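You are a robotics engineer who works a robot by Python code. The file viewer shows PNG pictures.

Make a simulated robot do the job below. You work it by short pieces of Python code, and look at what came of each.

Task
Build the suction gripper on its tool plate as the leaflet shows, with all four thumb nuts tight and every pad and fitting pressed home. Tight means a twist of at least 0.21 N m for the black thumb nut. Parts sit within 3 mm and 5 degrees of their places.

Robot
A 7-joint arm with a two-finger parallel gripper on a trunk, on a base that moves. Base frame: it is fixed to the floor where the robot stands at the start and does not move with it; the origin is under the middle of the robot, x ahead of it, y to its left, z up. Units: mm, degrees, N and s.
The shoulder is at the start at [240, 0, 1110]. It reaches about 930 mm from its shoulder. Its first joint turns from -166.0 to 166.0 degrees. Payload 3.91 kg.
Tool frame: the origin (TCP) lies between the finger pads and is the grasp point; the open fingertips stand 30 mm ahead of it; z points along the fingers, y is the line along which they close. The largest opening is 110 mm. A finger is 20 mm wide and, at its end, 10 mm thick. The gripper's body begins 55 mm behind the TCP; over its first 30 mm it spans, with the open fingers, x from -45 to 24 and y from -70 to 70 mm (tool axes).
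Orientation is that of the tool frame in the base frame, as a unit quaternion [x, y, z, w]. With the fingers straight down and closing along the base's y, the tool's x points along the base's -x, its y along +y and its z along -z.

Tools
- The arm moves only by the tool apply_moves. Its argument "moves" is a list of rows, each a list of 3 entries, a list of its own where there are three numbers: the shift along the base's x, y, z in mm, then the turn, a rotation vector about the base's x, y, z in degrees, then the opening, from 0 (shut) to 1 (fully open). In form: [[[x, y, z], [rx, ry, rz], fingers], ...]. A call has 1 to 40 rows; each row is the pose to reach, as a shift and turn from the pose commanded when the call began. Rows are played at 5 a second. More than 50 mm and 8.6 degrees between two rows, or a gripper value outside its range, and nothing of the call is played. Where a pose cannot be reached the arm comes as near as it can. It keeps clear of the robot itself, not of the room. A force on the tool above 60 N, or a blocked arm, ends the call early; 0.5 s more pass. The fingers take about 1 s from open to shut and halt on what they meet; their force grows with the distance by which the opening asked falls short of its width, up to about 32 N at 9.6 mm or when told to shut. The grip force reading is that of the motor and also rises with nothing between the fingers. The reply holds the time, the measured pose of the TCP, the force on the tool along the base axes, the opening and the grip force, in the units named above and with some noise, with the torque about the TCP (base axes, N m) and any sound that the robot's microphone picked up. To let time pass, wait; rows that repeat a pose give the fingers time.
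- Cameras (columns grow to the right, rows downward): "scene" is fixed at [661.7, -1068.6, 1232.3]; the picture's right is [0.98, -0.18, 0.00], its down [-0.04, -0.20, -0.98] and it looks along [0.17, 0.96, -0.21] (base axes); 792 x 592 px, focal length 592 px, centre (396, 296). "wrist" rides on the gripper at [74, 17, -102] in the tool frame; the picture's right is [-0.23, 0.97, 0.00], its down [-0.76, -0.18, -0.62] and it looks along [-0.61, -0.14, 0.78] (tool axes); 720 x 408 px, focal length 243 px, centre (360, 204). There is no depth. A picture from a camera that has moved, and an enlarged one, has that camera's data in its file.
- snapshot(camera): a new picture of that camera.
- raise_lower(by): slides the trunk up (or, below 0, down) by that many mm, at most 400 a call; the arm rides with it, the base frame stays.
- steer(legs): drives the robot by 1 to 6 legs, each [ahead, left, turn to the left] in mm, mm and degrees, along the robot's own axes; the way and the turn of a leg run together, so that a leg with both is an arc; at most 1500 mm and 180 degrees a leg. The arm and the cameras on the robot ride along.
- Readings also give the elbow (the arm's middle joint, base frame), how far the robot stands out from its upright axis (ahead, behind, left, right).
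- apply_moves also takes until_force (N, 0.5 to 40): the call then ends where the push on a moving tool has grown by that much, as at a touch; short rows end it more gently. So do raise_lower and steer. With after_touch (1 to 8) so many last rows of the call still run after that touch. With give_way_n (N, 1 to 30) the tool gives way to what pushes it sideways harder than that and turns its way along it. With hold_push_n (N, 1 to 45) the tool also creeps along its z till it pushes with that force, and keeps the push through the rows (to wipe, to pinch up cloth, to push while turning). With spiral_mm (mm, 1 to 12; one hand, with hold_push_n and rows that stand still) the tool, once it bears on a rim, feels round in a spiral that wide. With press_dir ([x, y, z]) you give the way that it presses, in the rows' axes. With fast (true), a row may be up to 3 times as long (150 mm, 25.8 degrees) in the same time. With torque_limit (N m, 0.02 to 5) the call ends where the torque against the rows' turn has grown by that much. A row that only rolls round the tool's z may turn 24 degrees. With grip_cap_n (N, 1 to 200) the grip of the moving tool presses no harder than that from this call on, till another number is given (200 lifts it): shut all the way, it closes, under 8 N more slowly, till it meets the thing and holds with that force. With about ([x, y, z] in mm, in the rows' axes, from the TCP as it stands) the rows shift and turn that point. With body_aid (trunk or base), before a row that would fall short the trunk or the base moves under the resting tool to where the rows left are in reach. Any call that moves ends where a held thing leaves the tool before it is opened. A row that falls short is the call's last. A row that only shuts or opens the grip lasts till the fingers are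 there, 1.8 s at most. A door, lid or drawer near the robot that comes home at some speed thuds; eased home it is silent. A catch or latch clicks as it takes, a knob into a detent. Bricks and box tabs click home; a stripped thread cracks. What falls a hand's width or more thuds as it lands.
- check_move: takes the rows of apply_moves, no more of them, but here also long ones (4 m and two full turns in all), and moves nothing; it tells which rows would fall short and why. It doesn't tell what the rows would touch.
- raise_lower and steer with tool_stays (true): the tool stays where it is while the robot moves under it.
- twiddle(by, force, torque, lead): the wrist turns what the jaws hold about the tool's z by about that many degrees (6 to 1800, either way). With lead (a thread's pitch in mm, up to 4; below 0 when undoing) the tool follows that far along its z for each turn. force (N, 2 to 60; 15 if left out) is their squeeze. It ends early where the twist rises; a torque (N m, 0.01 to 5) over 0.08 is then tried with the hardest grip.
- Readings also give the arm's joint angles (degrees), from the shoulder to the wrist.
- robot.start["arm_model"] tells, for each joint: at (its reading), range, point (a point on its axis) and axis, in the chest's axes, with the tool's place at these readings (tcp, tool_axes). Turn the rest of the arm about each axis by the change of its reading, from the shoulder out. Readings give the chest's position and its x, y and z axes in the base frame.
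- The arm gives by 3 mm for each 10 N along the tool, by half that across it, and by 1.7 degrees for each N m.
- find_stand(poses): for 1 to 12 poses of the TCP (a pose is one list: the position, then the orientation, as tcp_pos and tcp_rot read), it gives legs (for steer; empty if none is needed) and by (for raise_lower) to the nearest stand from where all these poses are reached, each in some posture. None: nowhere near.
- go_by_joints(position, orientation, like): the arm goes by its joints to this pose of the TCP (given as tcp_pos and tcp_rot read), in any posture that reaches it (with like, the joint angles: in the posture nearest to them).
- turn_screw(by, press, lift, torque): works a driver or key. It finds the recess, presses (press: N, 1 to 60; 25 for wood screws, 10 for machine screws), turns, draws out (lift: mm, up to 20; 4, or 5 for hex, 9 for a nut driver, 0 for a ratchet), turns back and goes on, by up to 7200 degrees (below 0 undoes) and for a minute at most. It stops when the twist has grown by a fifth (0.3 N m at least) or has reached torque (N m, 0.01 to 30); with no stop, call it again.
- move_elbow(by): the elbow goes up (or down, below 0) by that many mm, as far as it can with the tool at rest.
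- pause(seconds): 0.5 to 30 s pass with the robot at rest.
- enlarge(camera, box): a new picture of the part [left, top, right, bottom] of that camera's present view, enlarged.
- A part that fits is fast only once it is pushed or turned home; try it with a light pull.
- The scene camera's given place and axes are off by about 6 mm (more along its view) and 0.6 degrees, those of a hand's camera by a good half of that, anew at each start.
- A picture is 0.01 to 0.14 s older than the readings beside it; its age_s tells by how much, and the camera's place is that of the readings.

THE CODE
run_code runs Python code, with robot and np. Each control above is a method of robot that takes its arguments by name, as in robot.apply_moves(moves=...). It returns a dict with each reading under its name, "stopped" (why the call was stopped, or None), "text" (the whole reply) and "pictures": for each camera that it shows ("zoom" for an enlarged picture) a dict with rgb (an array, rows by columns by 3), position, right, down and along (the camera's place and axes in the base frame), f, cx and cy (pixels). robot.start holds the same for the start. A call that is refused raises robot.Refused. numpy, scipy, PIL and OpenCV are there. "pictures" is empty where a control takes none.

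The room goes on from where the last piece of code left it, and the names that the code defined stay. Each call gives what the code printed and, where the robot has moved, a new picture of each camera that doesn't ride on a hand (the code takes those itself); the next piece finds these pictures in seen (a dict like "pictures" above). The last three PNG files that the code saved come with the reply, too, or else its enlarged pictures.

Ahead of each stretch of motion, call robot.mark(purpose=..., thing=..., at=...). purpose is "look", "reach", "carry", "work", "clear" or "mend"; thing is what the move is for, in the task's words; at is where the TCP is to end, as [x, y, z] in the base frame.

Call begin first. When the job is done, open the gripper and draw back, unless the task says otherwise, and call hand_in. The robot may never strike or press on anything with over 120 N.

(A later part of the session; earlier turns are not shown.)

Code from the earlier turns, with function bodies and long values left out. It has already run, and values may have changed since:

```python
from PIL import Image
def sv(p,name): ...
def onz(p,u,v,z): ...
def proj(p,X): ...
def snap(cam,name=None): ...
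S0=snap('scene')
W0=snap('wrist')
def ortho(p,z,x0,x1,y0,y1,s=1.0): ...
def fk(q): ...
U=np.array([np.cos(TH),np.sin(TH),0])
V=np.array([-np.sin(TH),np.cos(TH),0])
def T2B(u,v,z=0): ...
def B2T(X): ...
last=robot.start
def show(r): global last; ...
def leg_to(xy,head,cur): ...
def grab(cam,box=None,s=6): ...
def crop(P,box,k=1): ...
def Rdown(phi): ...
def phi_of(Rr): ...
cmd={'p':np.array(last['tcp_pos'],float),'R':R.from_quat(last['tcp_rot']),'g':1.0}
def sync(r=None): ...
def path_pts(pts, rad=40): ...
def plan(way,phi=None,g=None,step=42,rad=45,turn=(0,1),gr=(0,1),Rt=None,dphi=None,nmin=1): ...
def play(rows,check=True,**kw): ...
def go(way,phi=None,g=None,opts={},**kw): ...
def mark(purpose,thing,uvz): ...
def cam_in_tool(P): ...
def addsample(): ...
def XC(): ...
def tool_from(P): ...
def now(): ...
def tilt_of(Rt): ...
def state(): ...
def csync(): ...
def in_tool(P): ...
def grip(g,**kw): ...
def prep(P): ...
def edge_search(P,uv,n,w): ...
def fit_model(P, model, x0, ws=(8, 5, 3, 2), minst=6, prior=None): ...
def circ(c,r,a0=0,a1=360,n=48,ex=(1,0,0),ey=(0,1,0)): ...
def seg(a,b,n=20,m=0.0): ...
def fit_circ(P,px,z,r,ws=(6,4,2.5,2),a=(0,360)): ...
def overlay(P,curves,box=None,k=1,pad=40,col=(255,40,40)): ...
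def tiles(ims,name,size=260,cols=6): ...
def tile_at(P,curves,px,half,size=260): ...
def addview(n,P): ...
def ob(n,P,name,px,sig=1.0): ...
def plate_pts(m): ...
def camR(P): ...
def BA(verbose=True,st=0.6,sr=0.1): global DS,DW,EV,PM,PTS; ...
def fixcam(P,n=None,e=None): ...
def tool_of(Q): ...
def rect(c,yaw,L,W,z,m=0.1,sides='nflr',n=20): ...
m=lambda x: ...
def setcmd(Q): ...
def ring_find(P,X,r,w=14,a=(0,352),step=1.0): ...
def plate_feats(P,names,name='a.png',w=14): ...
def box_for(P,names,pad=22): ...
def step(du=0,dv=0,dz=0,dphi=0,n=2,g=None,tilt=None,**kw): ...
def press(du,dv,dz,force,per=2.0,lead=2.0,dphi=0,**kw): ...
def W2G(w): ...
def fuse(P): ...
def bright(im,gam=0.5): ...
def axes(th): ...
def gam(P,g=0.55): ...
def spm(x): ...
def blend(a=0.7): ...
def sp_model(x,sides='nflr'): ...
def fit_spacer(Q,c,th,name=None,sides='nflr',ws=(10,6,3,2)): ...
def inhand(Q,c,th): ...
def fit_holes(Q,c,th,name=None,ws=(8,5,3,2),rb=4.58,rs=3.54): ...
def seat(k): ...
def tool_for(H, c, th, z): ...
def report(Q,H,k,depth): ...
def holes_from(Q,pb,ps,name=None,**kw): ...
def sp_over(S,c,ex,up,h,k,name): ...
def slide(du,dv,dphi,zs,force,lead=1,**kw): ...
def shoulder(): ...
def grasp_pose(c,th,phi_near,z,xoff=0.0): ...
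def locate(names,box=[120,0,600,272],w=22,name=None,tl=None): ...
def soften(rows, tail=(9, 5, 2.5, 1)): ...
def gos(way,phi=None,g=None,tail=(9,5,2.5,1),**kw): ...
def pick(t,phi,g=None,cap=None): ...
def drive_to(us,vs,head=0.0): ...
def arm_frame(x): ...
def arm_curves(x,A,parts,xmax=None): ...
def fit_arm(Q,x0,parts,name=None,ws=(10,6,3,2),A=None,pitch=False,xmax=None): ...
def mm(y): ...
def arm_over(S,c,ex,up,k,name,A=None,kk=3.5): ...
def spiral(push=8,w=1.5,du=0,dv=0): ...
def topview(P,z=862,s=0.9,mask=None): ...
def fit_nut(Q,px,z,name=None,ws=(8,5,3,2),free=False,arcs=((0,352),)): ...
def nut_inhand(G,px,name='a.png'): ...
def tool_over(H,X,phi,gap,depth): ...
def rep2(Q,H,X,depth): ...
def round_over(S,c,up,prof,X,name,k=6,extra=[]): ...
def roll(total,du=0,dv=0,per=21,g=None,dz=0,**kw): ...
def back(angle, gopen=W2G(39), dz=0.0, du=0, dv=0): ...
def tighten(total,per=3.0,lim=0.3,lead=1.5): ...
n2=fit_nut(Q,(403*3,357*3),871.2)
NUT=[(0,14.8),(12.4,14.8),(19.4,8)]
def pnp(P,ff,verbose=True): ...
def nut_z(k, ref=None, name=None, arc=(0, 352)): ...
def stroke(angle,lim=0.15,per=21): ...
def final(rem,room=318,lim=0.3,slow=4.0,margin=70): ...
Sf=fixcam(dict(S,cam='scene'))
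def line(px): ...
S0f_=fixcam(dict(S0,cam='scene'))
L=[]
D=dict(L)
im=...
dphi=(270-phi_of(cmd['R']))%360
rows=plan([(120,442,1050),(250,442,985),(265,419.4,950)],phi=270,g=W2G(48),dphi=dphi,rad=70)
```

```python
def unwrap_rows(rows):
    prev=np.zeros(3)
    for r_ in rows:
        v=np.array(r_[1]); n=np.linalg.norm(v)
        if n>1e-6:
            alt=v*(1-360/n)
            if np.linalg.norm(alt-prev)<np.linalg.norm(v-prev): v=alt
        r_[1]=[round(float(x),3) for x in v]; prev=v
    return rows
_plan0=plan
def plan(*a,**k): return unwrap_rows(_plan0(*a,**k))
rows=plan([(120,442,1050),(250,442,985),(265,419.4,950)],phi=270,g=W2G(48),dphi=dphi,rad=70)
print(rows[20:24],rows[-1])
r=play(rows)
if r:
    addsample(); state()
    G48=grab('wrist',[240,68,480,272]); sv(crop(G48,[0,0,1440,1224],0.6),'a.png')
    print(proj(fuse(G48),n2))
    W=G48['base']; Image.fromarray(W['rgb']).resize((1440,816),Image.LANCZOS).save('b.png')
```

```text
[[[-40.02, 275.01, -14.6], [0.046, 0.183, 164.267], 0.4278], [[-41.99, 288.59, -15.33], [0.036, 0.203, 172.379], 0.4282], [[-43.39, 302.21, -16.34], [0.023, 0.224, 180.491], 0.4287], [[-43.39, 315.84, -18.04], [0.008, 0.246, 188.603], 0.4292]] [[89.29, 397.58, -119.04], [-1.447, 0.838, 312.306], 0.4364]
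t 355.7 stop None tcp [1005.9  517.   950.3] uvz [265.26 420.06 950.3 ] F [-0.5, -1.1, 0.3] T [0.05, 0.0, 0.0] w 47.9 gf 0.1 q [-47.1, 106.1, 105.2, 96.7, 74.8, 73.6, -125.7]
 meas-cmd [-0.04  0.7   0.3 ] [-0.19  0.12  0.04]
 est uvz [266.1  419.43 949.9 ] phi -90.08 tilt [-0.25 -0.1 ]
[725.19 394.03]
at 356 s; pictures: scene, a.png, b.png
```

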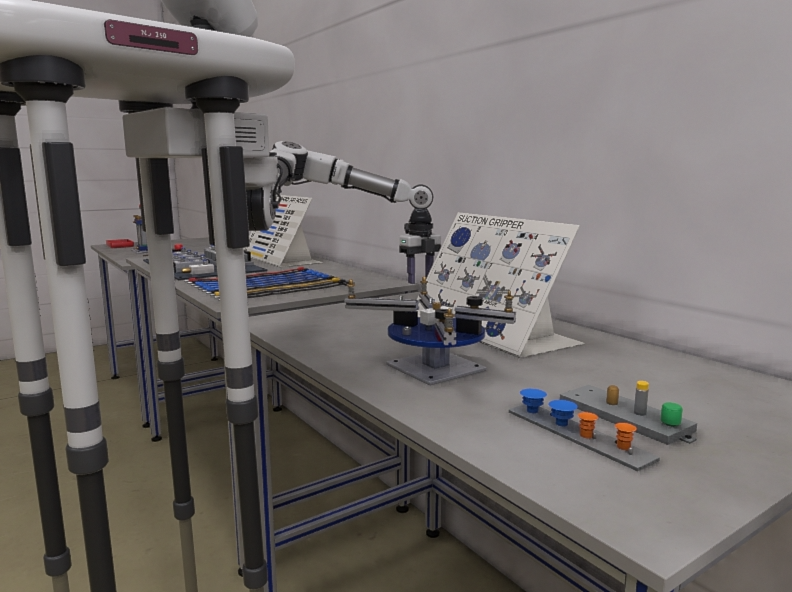

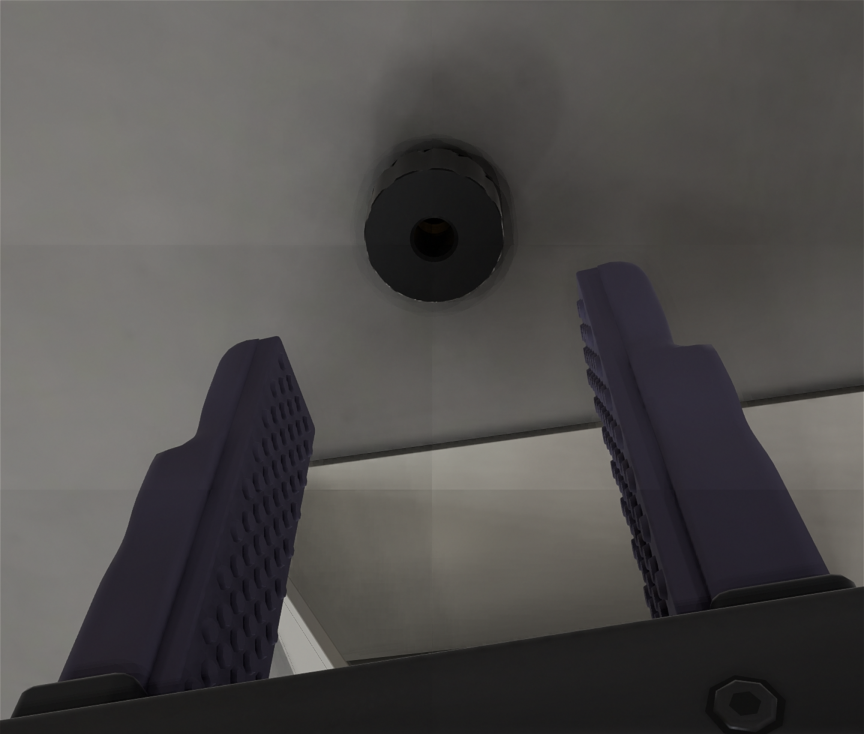

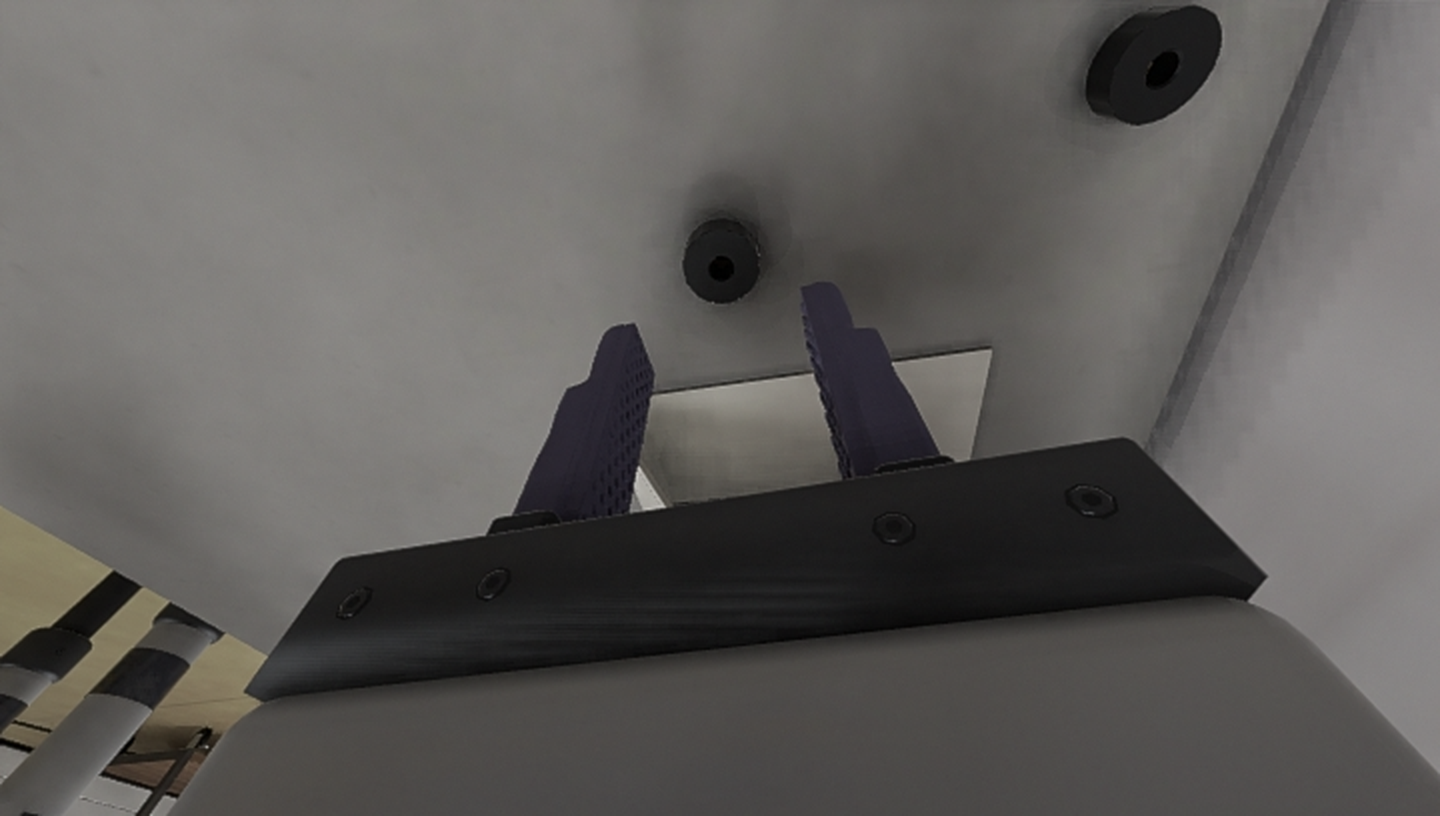

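```python
Q=fuse(G48); X=fit_nut(Q,(434/0.6,237/0.6),871.2,'a.png')
print('leaflet base edge',B2T(onz(Q,330/0.6,463/0.6,854)),B2T(onz(Q,860/0.6,387/0.6,854)))
Wb=fixcam(dict(G48['base'],cam='wrist')); print('n3',B2T(onz(Wb,1163/2,70/2,871.2)))
t=B2T(X); t[2]=885.5
if np.linalg.norm(t[:2]-[265,419.4])<4:
    G49=pick(t,270); sv(crop(G49,[0,0,1440,1224],0.6),'b.png')
```

```text
nut [264.65 418.88 871.2 ] {'med': 0.3077325166178334, 'inl': 0.7733333333333333}
leaflet base edge [219.41 354.57 854.  ] [362.9 347.2 854. ]
n3 [409.92 449.5  871.2 ]
6 rows
t 357.8 stop None tcp [1004.6  515.5  885.8] uvz [263.46 419.22 885.8 ] F [-0.7, 0.2, -0.3] T [0.0, 0.0, 0.05] w 47.9 gf 0.1 q [-45.5, 101.4, 110.5, 96.1, 79.9, 68.8, -127.0]
 meas-cmd [-1.22 -0.17  0.3 ] [-0.19  0.12 -0.06]
t 359.0 stop None tcp [1004.5  515.4  885.7] uvz [263.33 419.17 885.7 ] F [0.3, 0.2, 0.0] T [0.01, -0.01, 0.0] w 28.4 gf 31.7 q [-45.5, 101.5, 110.6, 96.3, 80.2, 68.7, -127.3]
 est uvz [263.95 418.89 884.59] phi -90.17 tilt [0.1  0.15]
at 359 s; pictures: scene, a.png, b.png
```

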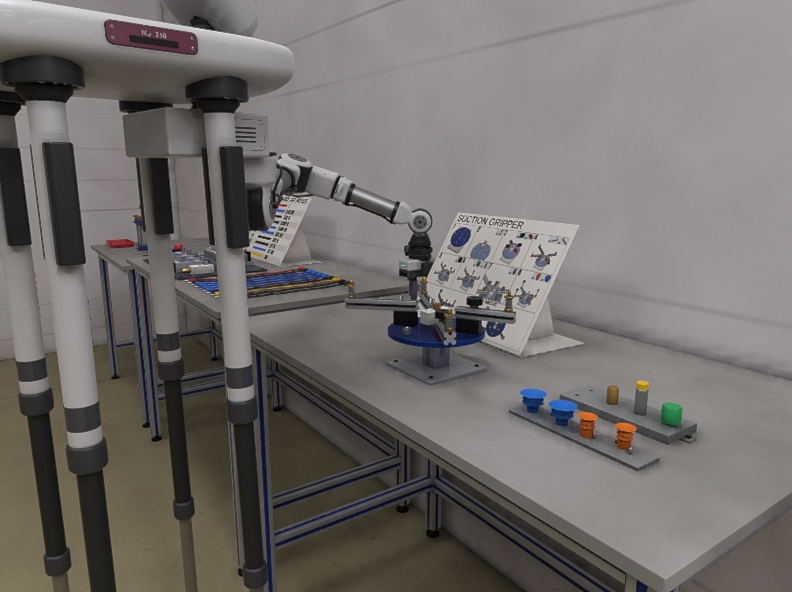

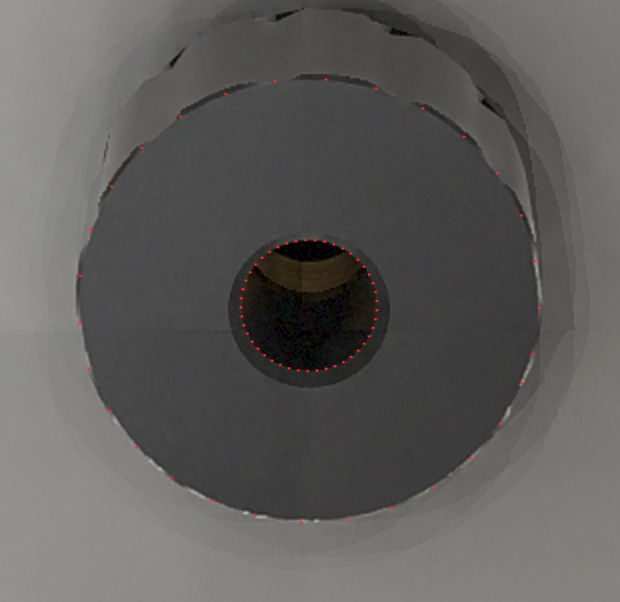

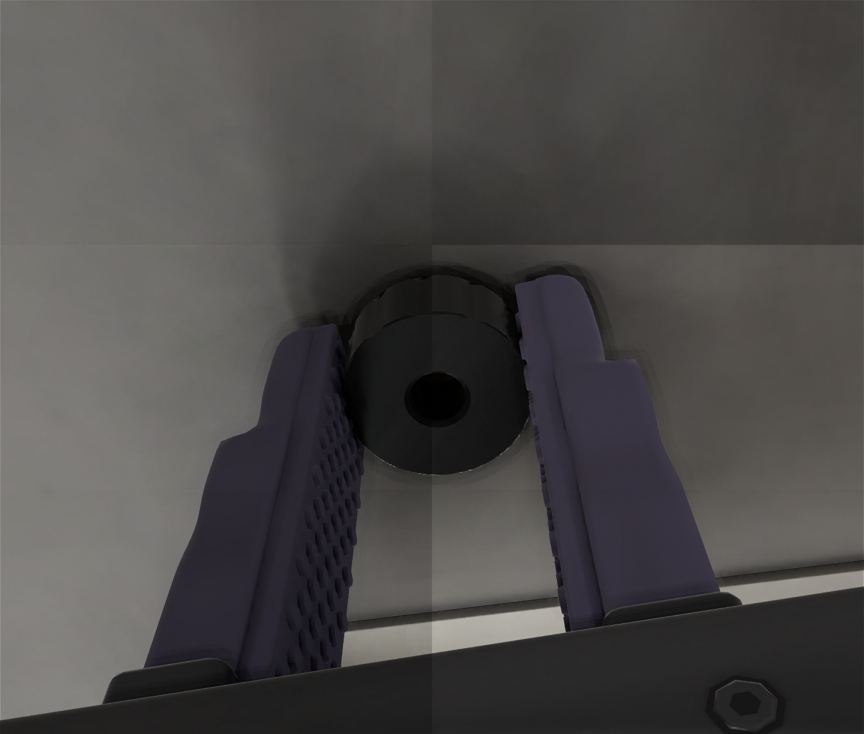

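```python
H=nut_inhand(G49,(437/0.6,397/0.6),'a.png')
print(H['c'], 'z by pose', tool_of(fuse(G49))[0][2]-871.2)
# triangulate with known top height
Qf=fuse(G49); p,Rt=tool_of(Qf); a=phi_of(Rt)+24.3
X=fit_nut(Qf,(437/0.6,397/0.6),871.2,None,arcs=((a-50,a+50),(a+125,a+235))); h2=Rt.inv().apply(X-p); print('fixed z',h2)
H['c']=(H['c']+h2)/2; print(H['c'])
k='NL'; t=tool_over(H,PTS[k+'s'],220,5,19.4); print(t)
mark('carry','black thumb nut',(t[0],t[1],t[2]-9))
r=gos([(263,424,935),(120,435,1055),(10,180,1078),(t[0],t[1],1072),t],phi=220,turn=(0.25,0.85),rad=60,tail=(9,5,2.5,1,0.3))
if r:
    G50,Q=locate(['sG','sY','sB','NLp','NRp','FLp','FLs'],name='b.png')
    e,c,up=rep2(Q,H,PTS[k+'s'],19.4)
    b=proj(Sf,PTS[k+'s']); Sx=grab('scene',[b[0]-65,b[1]-55,b[0]+65,b[1]+41]); round_over(gam(Sx),c,up,NUT,PTS[k+'s'],'c.png')
```

```text
nut [263.59 418.35 870.19] {'med': 0.21023051476640142, 'inl': 0.9619047619047619}
in hand [-0.72 -0.07 14.96]
[-0.72 -0.07 14.96] z by pose 13.947059222563212
nut [263.71 418.94 871.2 ] {'med': 0.8985892624597109, 'inl': 0.45714285714285713}
fixed z [-0.13  0.05 13.95]
[-0.43 -0.01 14.45]
[ -53.65   53.41 1028.56]
23 rows
t 363.7 stop None tcp [ 864.7   51.7 1029.2] uvz [ -54.91   54.09 1029.2 ] F [1.0, 0.8, -0.3] T [0.02, 0.0, -0.03] w 28.4 gf 31.9 q [-7.2, 110.3, 84.3, 134.0, 71.4, 80.1, -157.0]
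 meas-cmd [-1.42  0.1   0.64] [ 0.16 -0.04  0.28]
sG [-22.  22.] 4.0 9 0.0
sY [-3.27 -6.92] 3.97 0.05 1.0
sB [-5.22 -7.08] 3.94 0.07 1.0
NLp [11.69 -8.77] 1.71 0.46 0.2
NRp [-1.67 -3.51] 1.76 0.29 0.64
FLp [-4.73 -3.94] 1.72 0.64 0.56
FLs [-4.65 -8.41] 2.96 0.16 1.0
pnp e [ 0.5   0.73 -0.08 -0.03 -0.02 -0.04] res {'sY': [-0.7, -0.0], 'sB': [2.3, 0.7], 'NRp': [-1.1, -1.2], 'FLs': [-0.0, -0.3]}
tool [ -53.97   53.31 1029.09] phi -139.81 tilt [0.08 0.11] | need du,dv [0.27 0.04] gap 5.5 | meas-cmd [-0.32 -0.1   0.53]
at 364 s; pictures: scene, a.png, b.png, c.png
```

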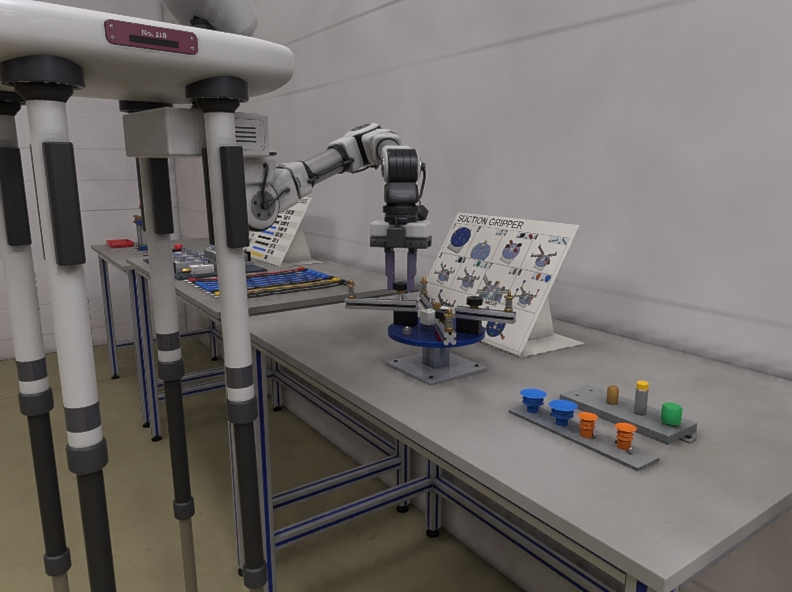

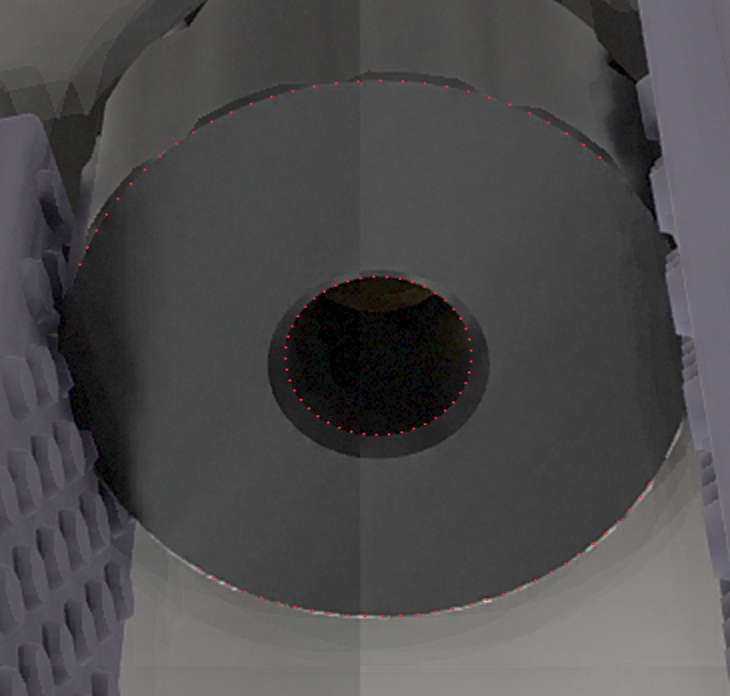

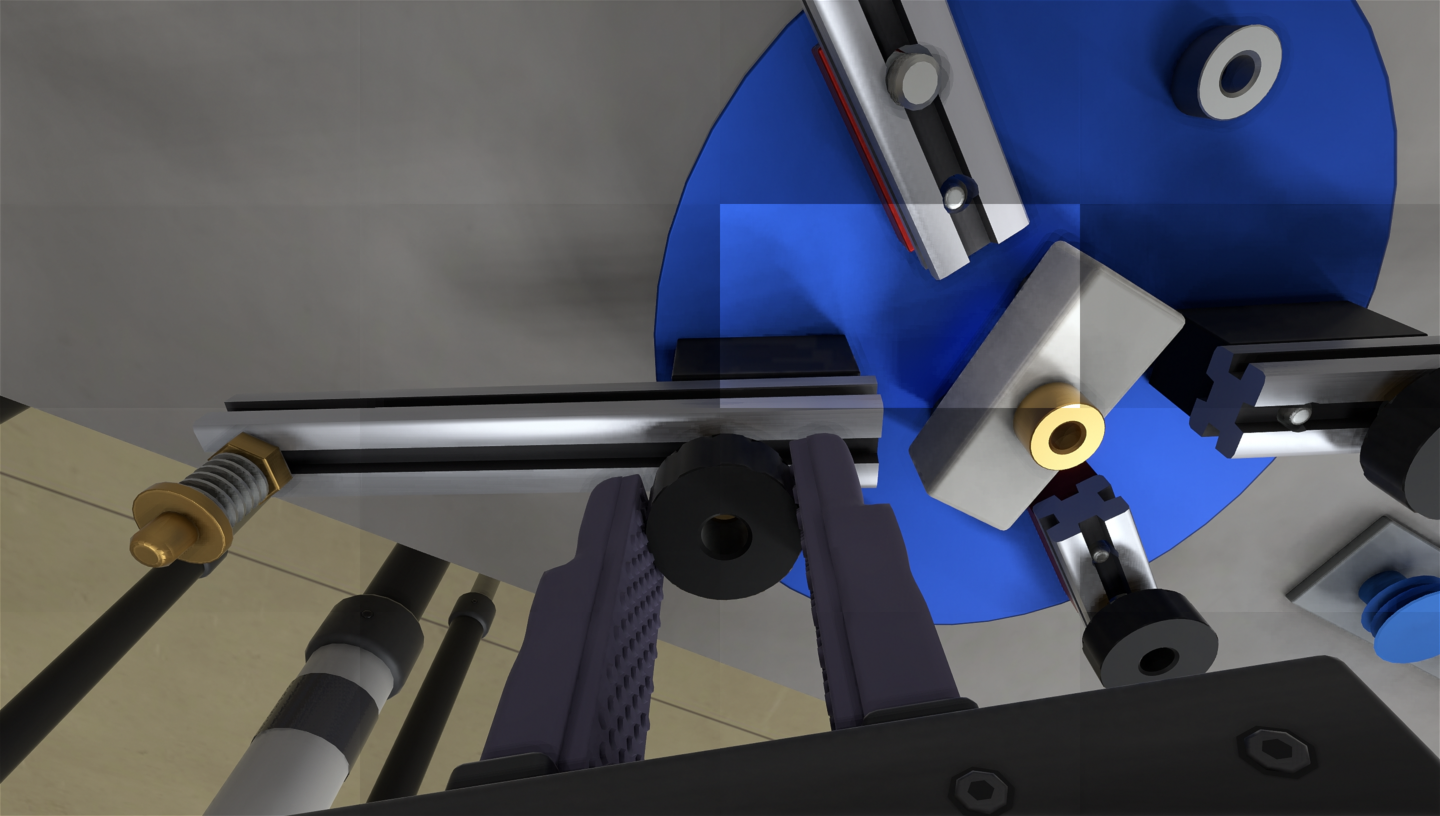

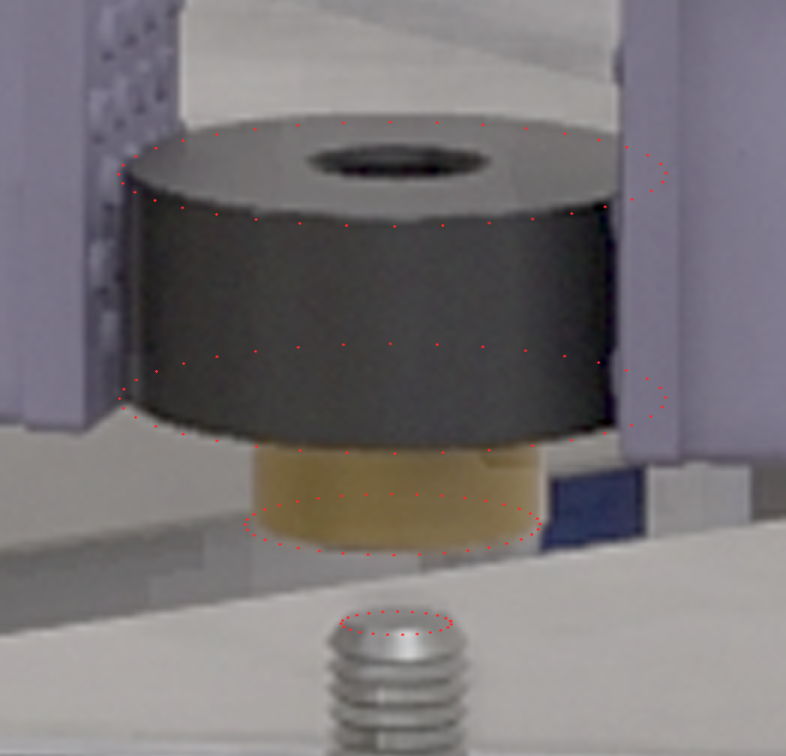

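```python
H['c']=h2; e,c,up=rep2(Q,H,PTS[k+'s'],19.4)
mark('carry','black thumb nut',(t[0],t[1],1018.5))
r=slide(0.8*e[0],0.8*e[1],0,list(np.arange(1.5,16.6,1.5)),4)
Sx=grab('scene',[b[0]-65,b[1]-55,b[0]+65,b[1]+41]); sv(gam(Sx),'a.png'); state()
```

```text
tool [ -53.97   53.31 1029.09] phi -139.81 tilt [0.08 0.11] | need du,dv [ 0.   -0.11] gap 6.0 | meas-cmd [0. 0. 0.]
t 365.9 stop stopped in row 9: the force on the tool changed by as much as was asked; the commanded pose now lies on the row's line, as far along as the tool got tcp [ 865.    50.7 1017.6] uvz [ -55.05   53.05 1017.6 ] F [-1.7, 1.2, 0.5] T [0.06, 0.02, 0.01] w 28.3 gf 32.7 q [-6.6, 109.9, 86.0, 134.3, 72.9, 79.2, -157.4]

 est uvz [ -55.07   52.84 1018.98] phi -139.82 tilt [0.03 0.18]
at 366 s; pictures: scene, a.png
```

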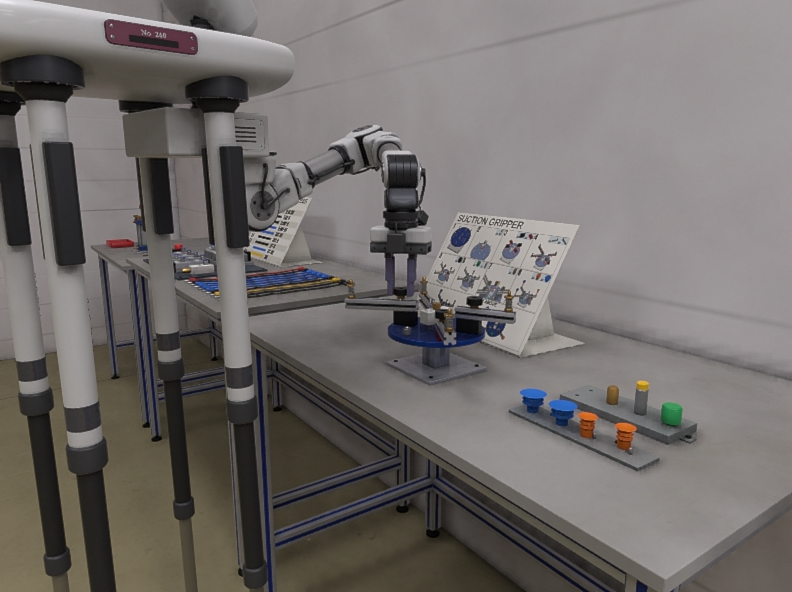

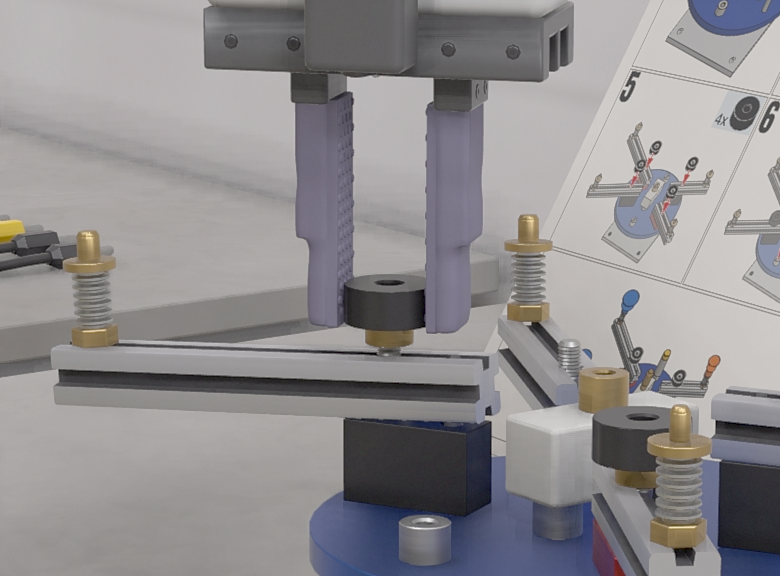

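```python
mark('work','black thumb nut',(t[0],t[1],1013))
r=roll(320,hold_push_n=5,torque_limit=0.18); print(r['text'].split('time:')[0])
h=nut_z('NL',name='a.png'); state()
```

```text
t 369.7 stop None tcp [ 866.4   50.8 1017.9] uvz [ -53.73   52.57 1017.9 ] F [1.2, 3.5, 3.2] T [-0.04, 0.01, 0.06] w 26.8 gf 31.9 q [-3.5, 87.6, 77.1, 134.5, 82.8, 100.7, 157.9]
None [10.0, -340.0]

NL nut top over stud top 13.75
 est uvz [ -53.51   52.86 1017.38] phi -99.74 tilt [ 0.03 -0.14]
at 370 s; pictures: scene, a.png
```

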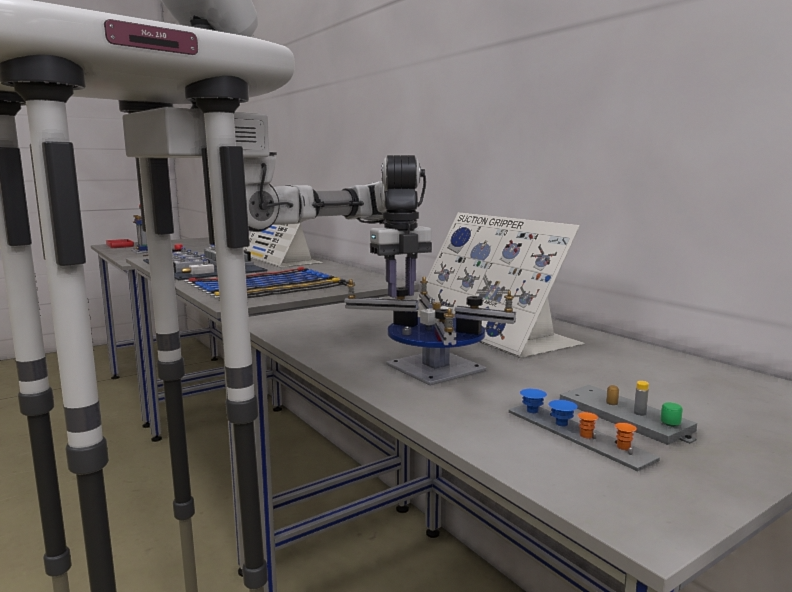

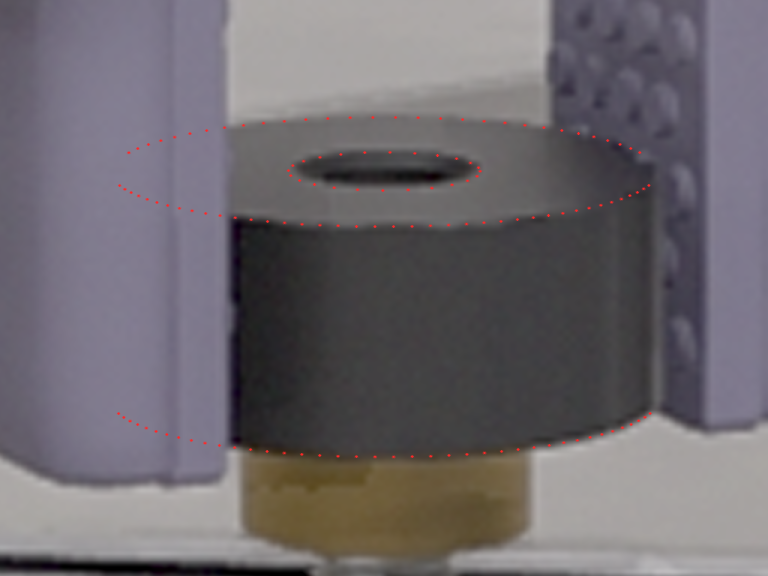

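```python
print(B2T(last['elbow']))
back(318,dz=1.2); r=stroke(318); h=nut_z('NL')
if r['stopped'] is None and h<13.1:
    back(318); r=stroke(318); h=nut_z('NL',name='a.png')
state(); print(B2T(last['elbow']))
```

```text
[ 104.03  370.62 1152.4 ]
t 374.9 stop None tcp [ 865.9   50.3 1017.6] uvz [ -54.39   52.32 1017.6 ] F [-2.1, 1.5, -0.6] T [0.06, 0.03, 0.03] w 27.0 gf 31.9 q [-6.8, 111.3, 86.9, 134.5, 72.4, 77.3, -155.0]
t 379.1 stop None tcp [ 865.7   50.9 1016.2] uvz [ -54.32   52.95 1016.2 ] F [-2.1, -2.7, -0.7] T [0.0, -0.01, -0.05] w 27.1 gf 32.2 q [-3.9, 89.1, 77.4, 134.5, 81.9, 99.3, 158.1]
None [10.0, -340.0]
NL nut top over stud top 12.70
t 384.3 stop None tcp [ 865.9   51.6 1016.3] uvz [ -53.85   53.5  1016.3 ] F [-3.4, 1.6, -0.5] T [0.03, 0.04, 0.03] w 26.8 gf 32.5 q [-7.0, 109.4, 85.4, 134.3, 72.8, 79.6, -155.1]
t 387.9 stop None tcp [ 865.5   51.5 1016.2] uvz [ -54.26   53.58 1016.2 ] F [0.6, 0.1, 2.2] T [0.01, 0.05, 0.01] w 26.8 gf 32.6 q [-4.1, 89.7, 77.9, 134.5, 81.8, 98.6, 158.5]
None [10.0, -340.0]
NL nut top over stud top 11.55
 est uvz [ -54.21   54.   1015.48] phi -100.11 tilt [-0.02 -0.2 ]
[ 103.71  374.28 1159.1 ]
at 388 s; pictures: scene, a.png
```

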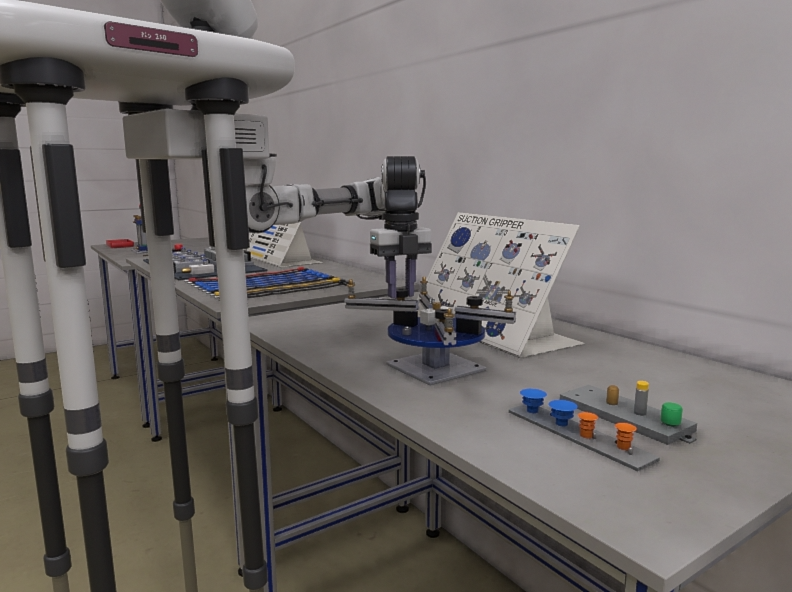

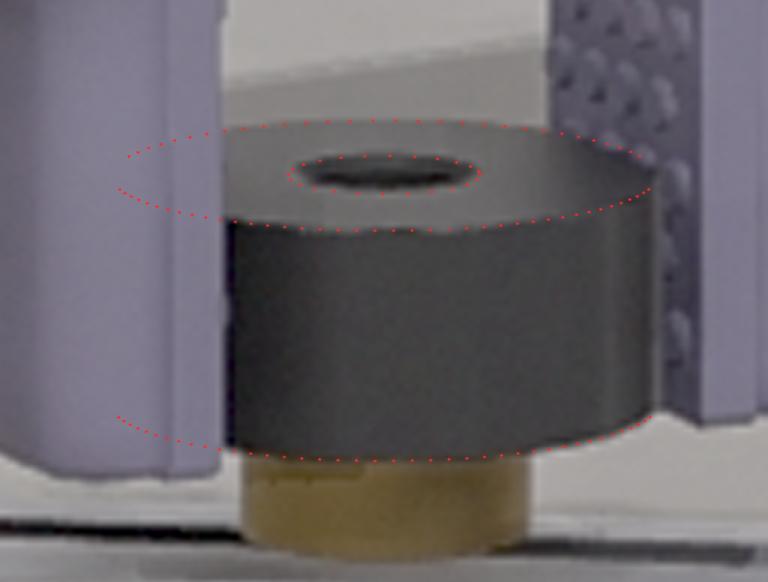

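```python
back(324); r=stroke(328); h=nut_z('NL',name='a.png')
Sx=grab('scene',[b[0]-65,b[1]-55,b[0]+65,b[1]+41]); sv(gam(Sx),'b.png'); state()
```

```text
t 392.9 stop None tcp [ 865.7   52.  1016. ] uvz [ -53.87   53.95 1016.  ] F [-1.6, 0.6, 0.0] T [0.02, -0.05, 0.0] w 28.2 gf 32.6 q [-7.2, 110.7, 86.2, 134.5, 72.5, 78.1, -160.9]
t 396.8 stop None tcp [ 865.4   51.6 1014.3] uvz [ -54.31   53.71 1014.3 ] F [-1.2, -4.2, -0.2] T [0.02, -0.01, 0.05] w 27.0 gf 31.9 q [-4.1, 89.8, 79.1, 134.5, 82.4, 97.8, 162.8]
None [10.0, -340.0]
NL nut top over stud top 10.45
 est uvz [ -55.29   52.43 1014.02] phi -104.25 tilt [-0.08  0.14]
at 397 s; pictures: scene, a.png, b.png
```

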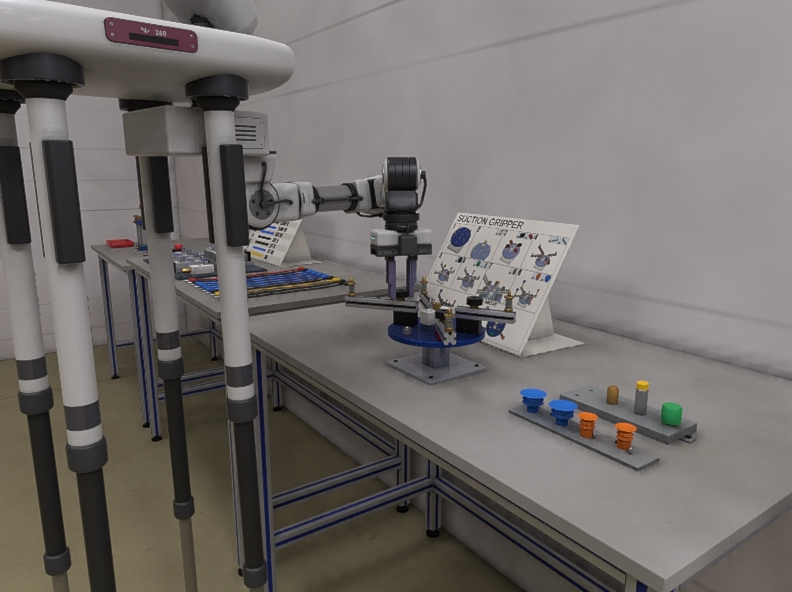

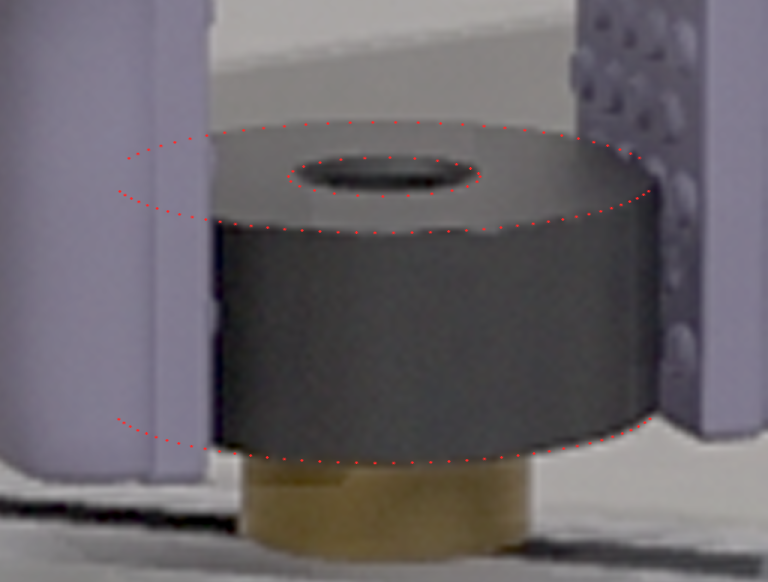

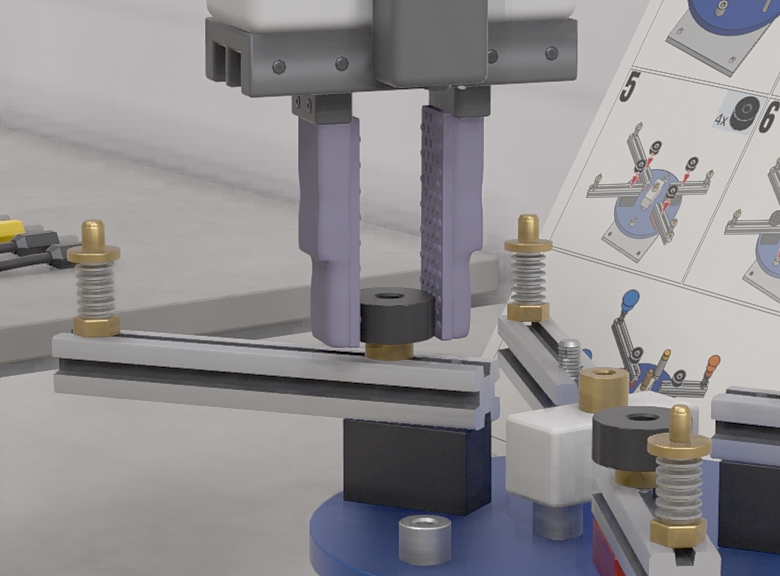

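```python
back(326); r=final(285,room=330); print(r['text'].split('time:')[0]); h=nut_z('NL',name='a.png')
r2=robot.pause(seconds=0.5) if False else None
Sx=grab('scene',[b[0]-65,b[1]-55,b[0]+65,b[1]+41]); sv(gam(Sx),'b.png')
```

```text
t 402.1 stop None tcp [ 867.1   52.3 1013.7] uvz [ -52.47   53.65 1013.7 ] F [-1.4, 0.7, 0.7] T [-0.01, 0.02, 0.01] w 28.4 gf 31.8 q [-6.8, 108.5, 86.6, 134.7, 74.4, 79.3, -159.7]
t 407.9 stop stopped in row 22: the torque grew by the amount asked; the commanded pose is now the measured one tcp [ 865.8   50.9 1013.3] uvz [ -54.23   52.91 1013.3 ] F [-0.4, -0.4, -0.4] T [0.0, 0.03, -0.13] w 27.2 gf 32.2 q [-4.4, 92.1, 79.6, 134.5, 81.4, 96.1, 92.3]
turned 252.0 of 327.0 None

NL nut top over stud top 9.80
at 408 s; pictures: scene, a.png, b.png
```

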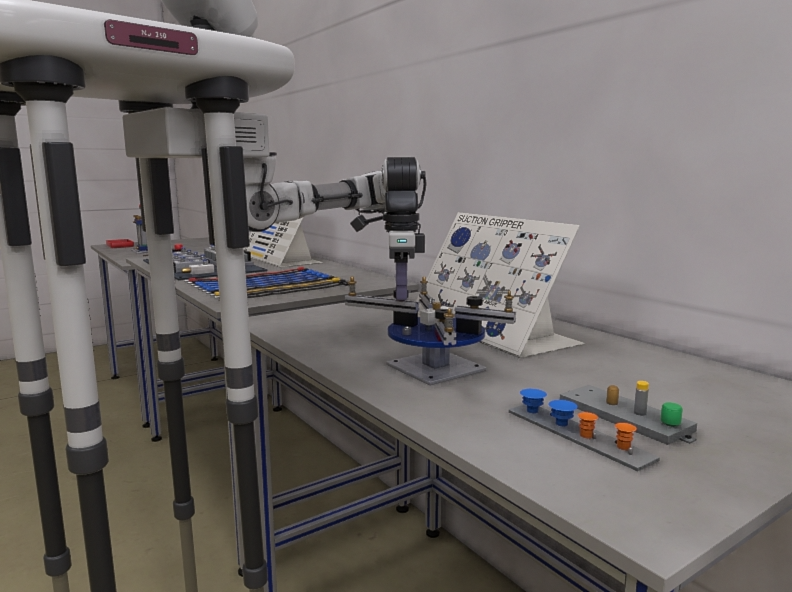

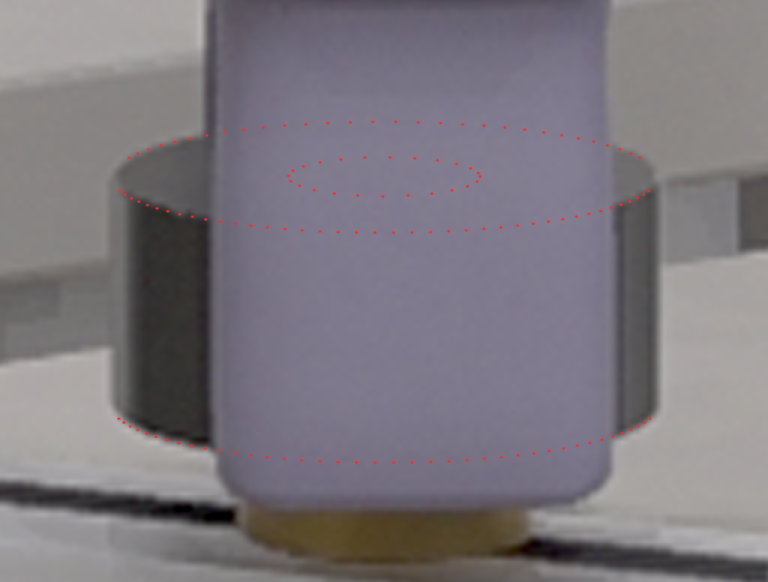

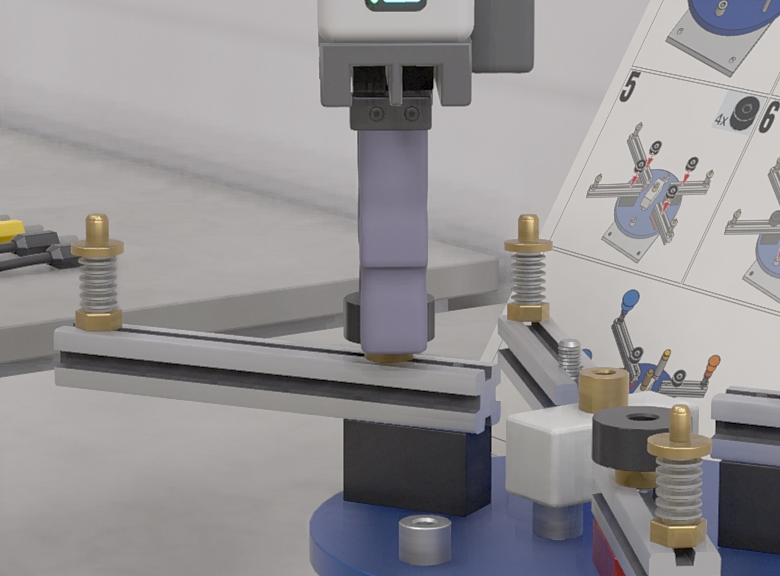

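```python
j0=last['joint angles'][6]
r=robot.apply_moves(moves=[[[0,0,0],[0,0,-1.0],0.0],[[0,0,0],[0,0,-2.0],0.0],[[0,0,0],[0,0,-2.0],0.0],[[0,0,0],[0,0,-2.0],0.0]]); show(r); print(r['text']); sync()
sv(gam(grab('scene',[b[0]-65,b[1]-55,b[0]+65,b[1]+41])),'a.png')
```

```text
t 409.4 stop None tcp [ 865.8   50.9 1013.3] uvz [ -54.23   52.91 1013.3 ] F [0.4, -0.1, 2.6] T [-0.02, 0.04, 0.14] w 27.2 gf 31.9 q [-4.4, 92.1, 79.6, 134.5, 81.5, 96.1, 93.6]
time: 409.4
tcp_pos: [865.8, 50.9, 1013.3]
tcp_rot: [0.092, 0.996, 0.002, 0.003]
force: [0.4, -0.1, 2.6]
mean force: [-0.06, -0.44, 0.25]
torque: [-0.02, 0.04, 0.14]
grip_width: 27.2
grasp_force: 31.9
joint angles: [-4.4, 92.1, 79.6, 134.5, 81.5, 96.1, 93.6]
elbow: [874.0, 409.6, 1176.1]
joints allow a turn about the tool's z of: [80.0, -270.0]
trunk travel left (down, up): [-672.0, 10.0]
robot x, y, heading: [372.0, 81.8, 33.9]
stands out: [669.0, 340.0, 340.0, 357.0]
chest position: [487.1, 159.3, 1157.1]
chest axes: [[0.8312, 0.556, 0.0001], [-0.556, 0.8312, -0.0001], [-0.0001, 0.0, 1.0]]
at 409 s; pictures: scene, a.png
```

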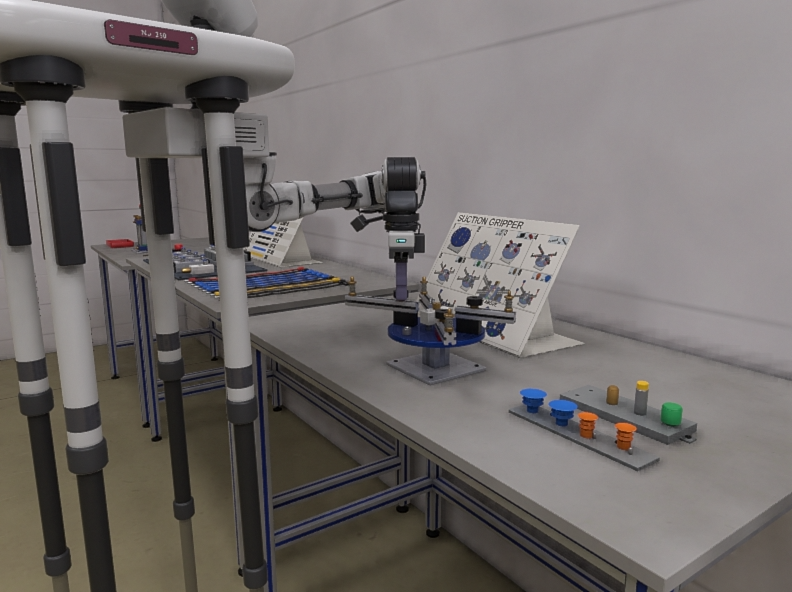

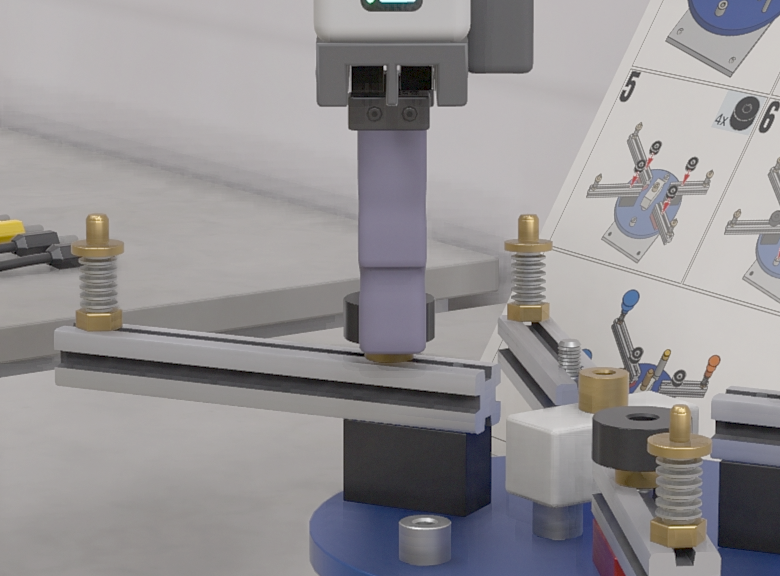

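```python
r=robot.apply_moves(moves=[[[0,0,0],[0,0,-0.9],0.0],[[0,0,0],[0,0,-1.7],0.0],[[0,0,0],[0,0,-1.7],0.0]]); show(r); sync()
sv(gam(grab('scene',[b[0]-65,b[1]-55,b[0]+65,b[1]+41])),'a.png')
```

```text
t 410.1 stop None tcp [ 865.8   50.9 1013.3] uvz [ -54.23   52.91 1013.3 ] F [-2.5, 0.9, 2.4] T [0.02, -0.07, 0.24] w 27.2 gf 32.3 q [-4.4, 92.0, 79.6, 134.4, 81.5, 96.2, 95.0]
at 410 s; pictures: scene, a.png
```

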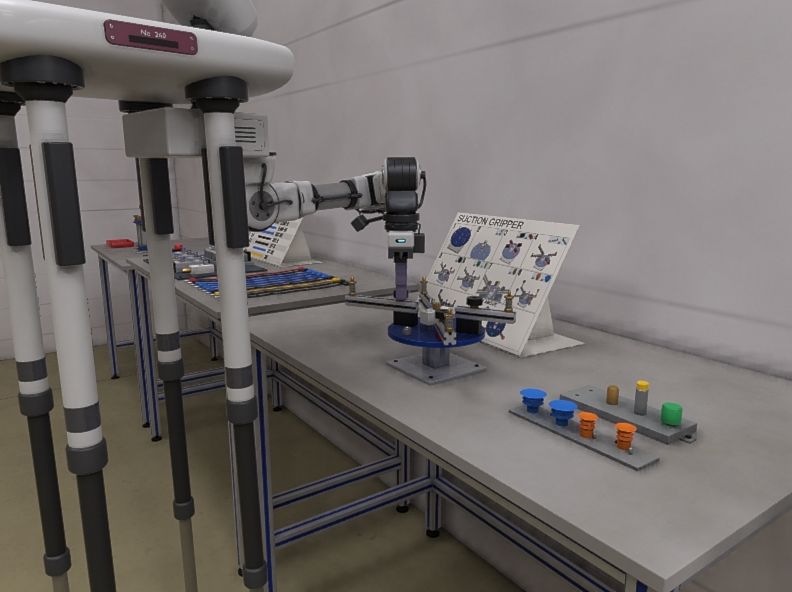

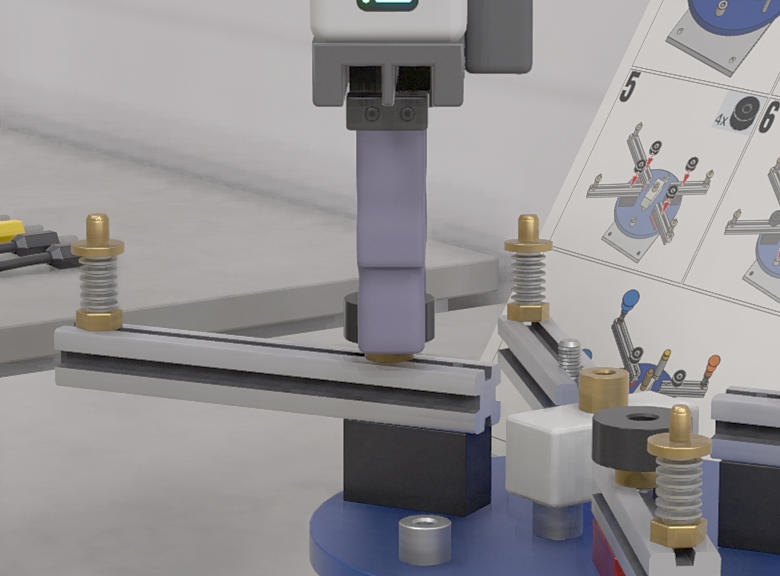

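```python
s=robot.snapshot(camera='wrist'); print([k for k in s.keys()])
T=[]
if 'torque' in s:
    for i in range(12): T.append(robot.snapshot(camera='wrist')['torque'])
else:
    for i in range(4):
        r=robot.pause(seconds=0.5); T.append(r['torque'])
    print(r['text'])
print(np.array(T),np.mean(T,0))
sv(s['pictures']['wrist'],'a.png')
```

```text
['stopped', 'text', 'taken', 'pictures']
time: 412.1
tcp_pos: [865.8, 50.9, 1013.3]
tcp_rot: [0.107, 0.994, 0.001, 0.002]
force: [-3.2, 0.0, 3.4]
mean force: [-2.75, 0.72, 2.69]
torque: [-0.01, 0.02, 0.13]
grip_width: 27.2
grasp_force: 31.6
joint angles: [-4.4, 92.0, 79.6, 134.4, 81.5, 96.2, 95.4]
elbow: [874.0, 409.6, 1176.1]
trunk travel left (down, up): [-672.0, 10.0]
robot x, y, heading: [371.9, 81.8, 33.9]
stands out: [669.0, 340.0, 340.0, 357.0]
chest position: [486.9, 159.4, 1157.1]
chest axes: [[0.8312, 0.556, 0.0003], [-0.556, 0.8312, -0.0003], [-0.0004, 0.0001, 1.0]]
[[-0.01  0.02  0.15]
 [-0.04  0.01  0.11]
 [-0.03  0.02  0.1 ]
 [-0.01  0.02  0.13]] [-0.02  0.02  0.12]
at 412 s; pictures: scene, a.png
```

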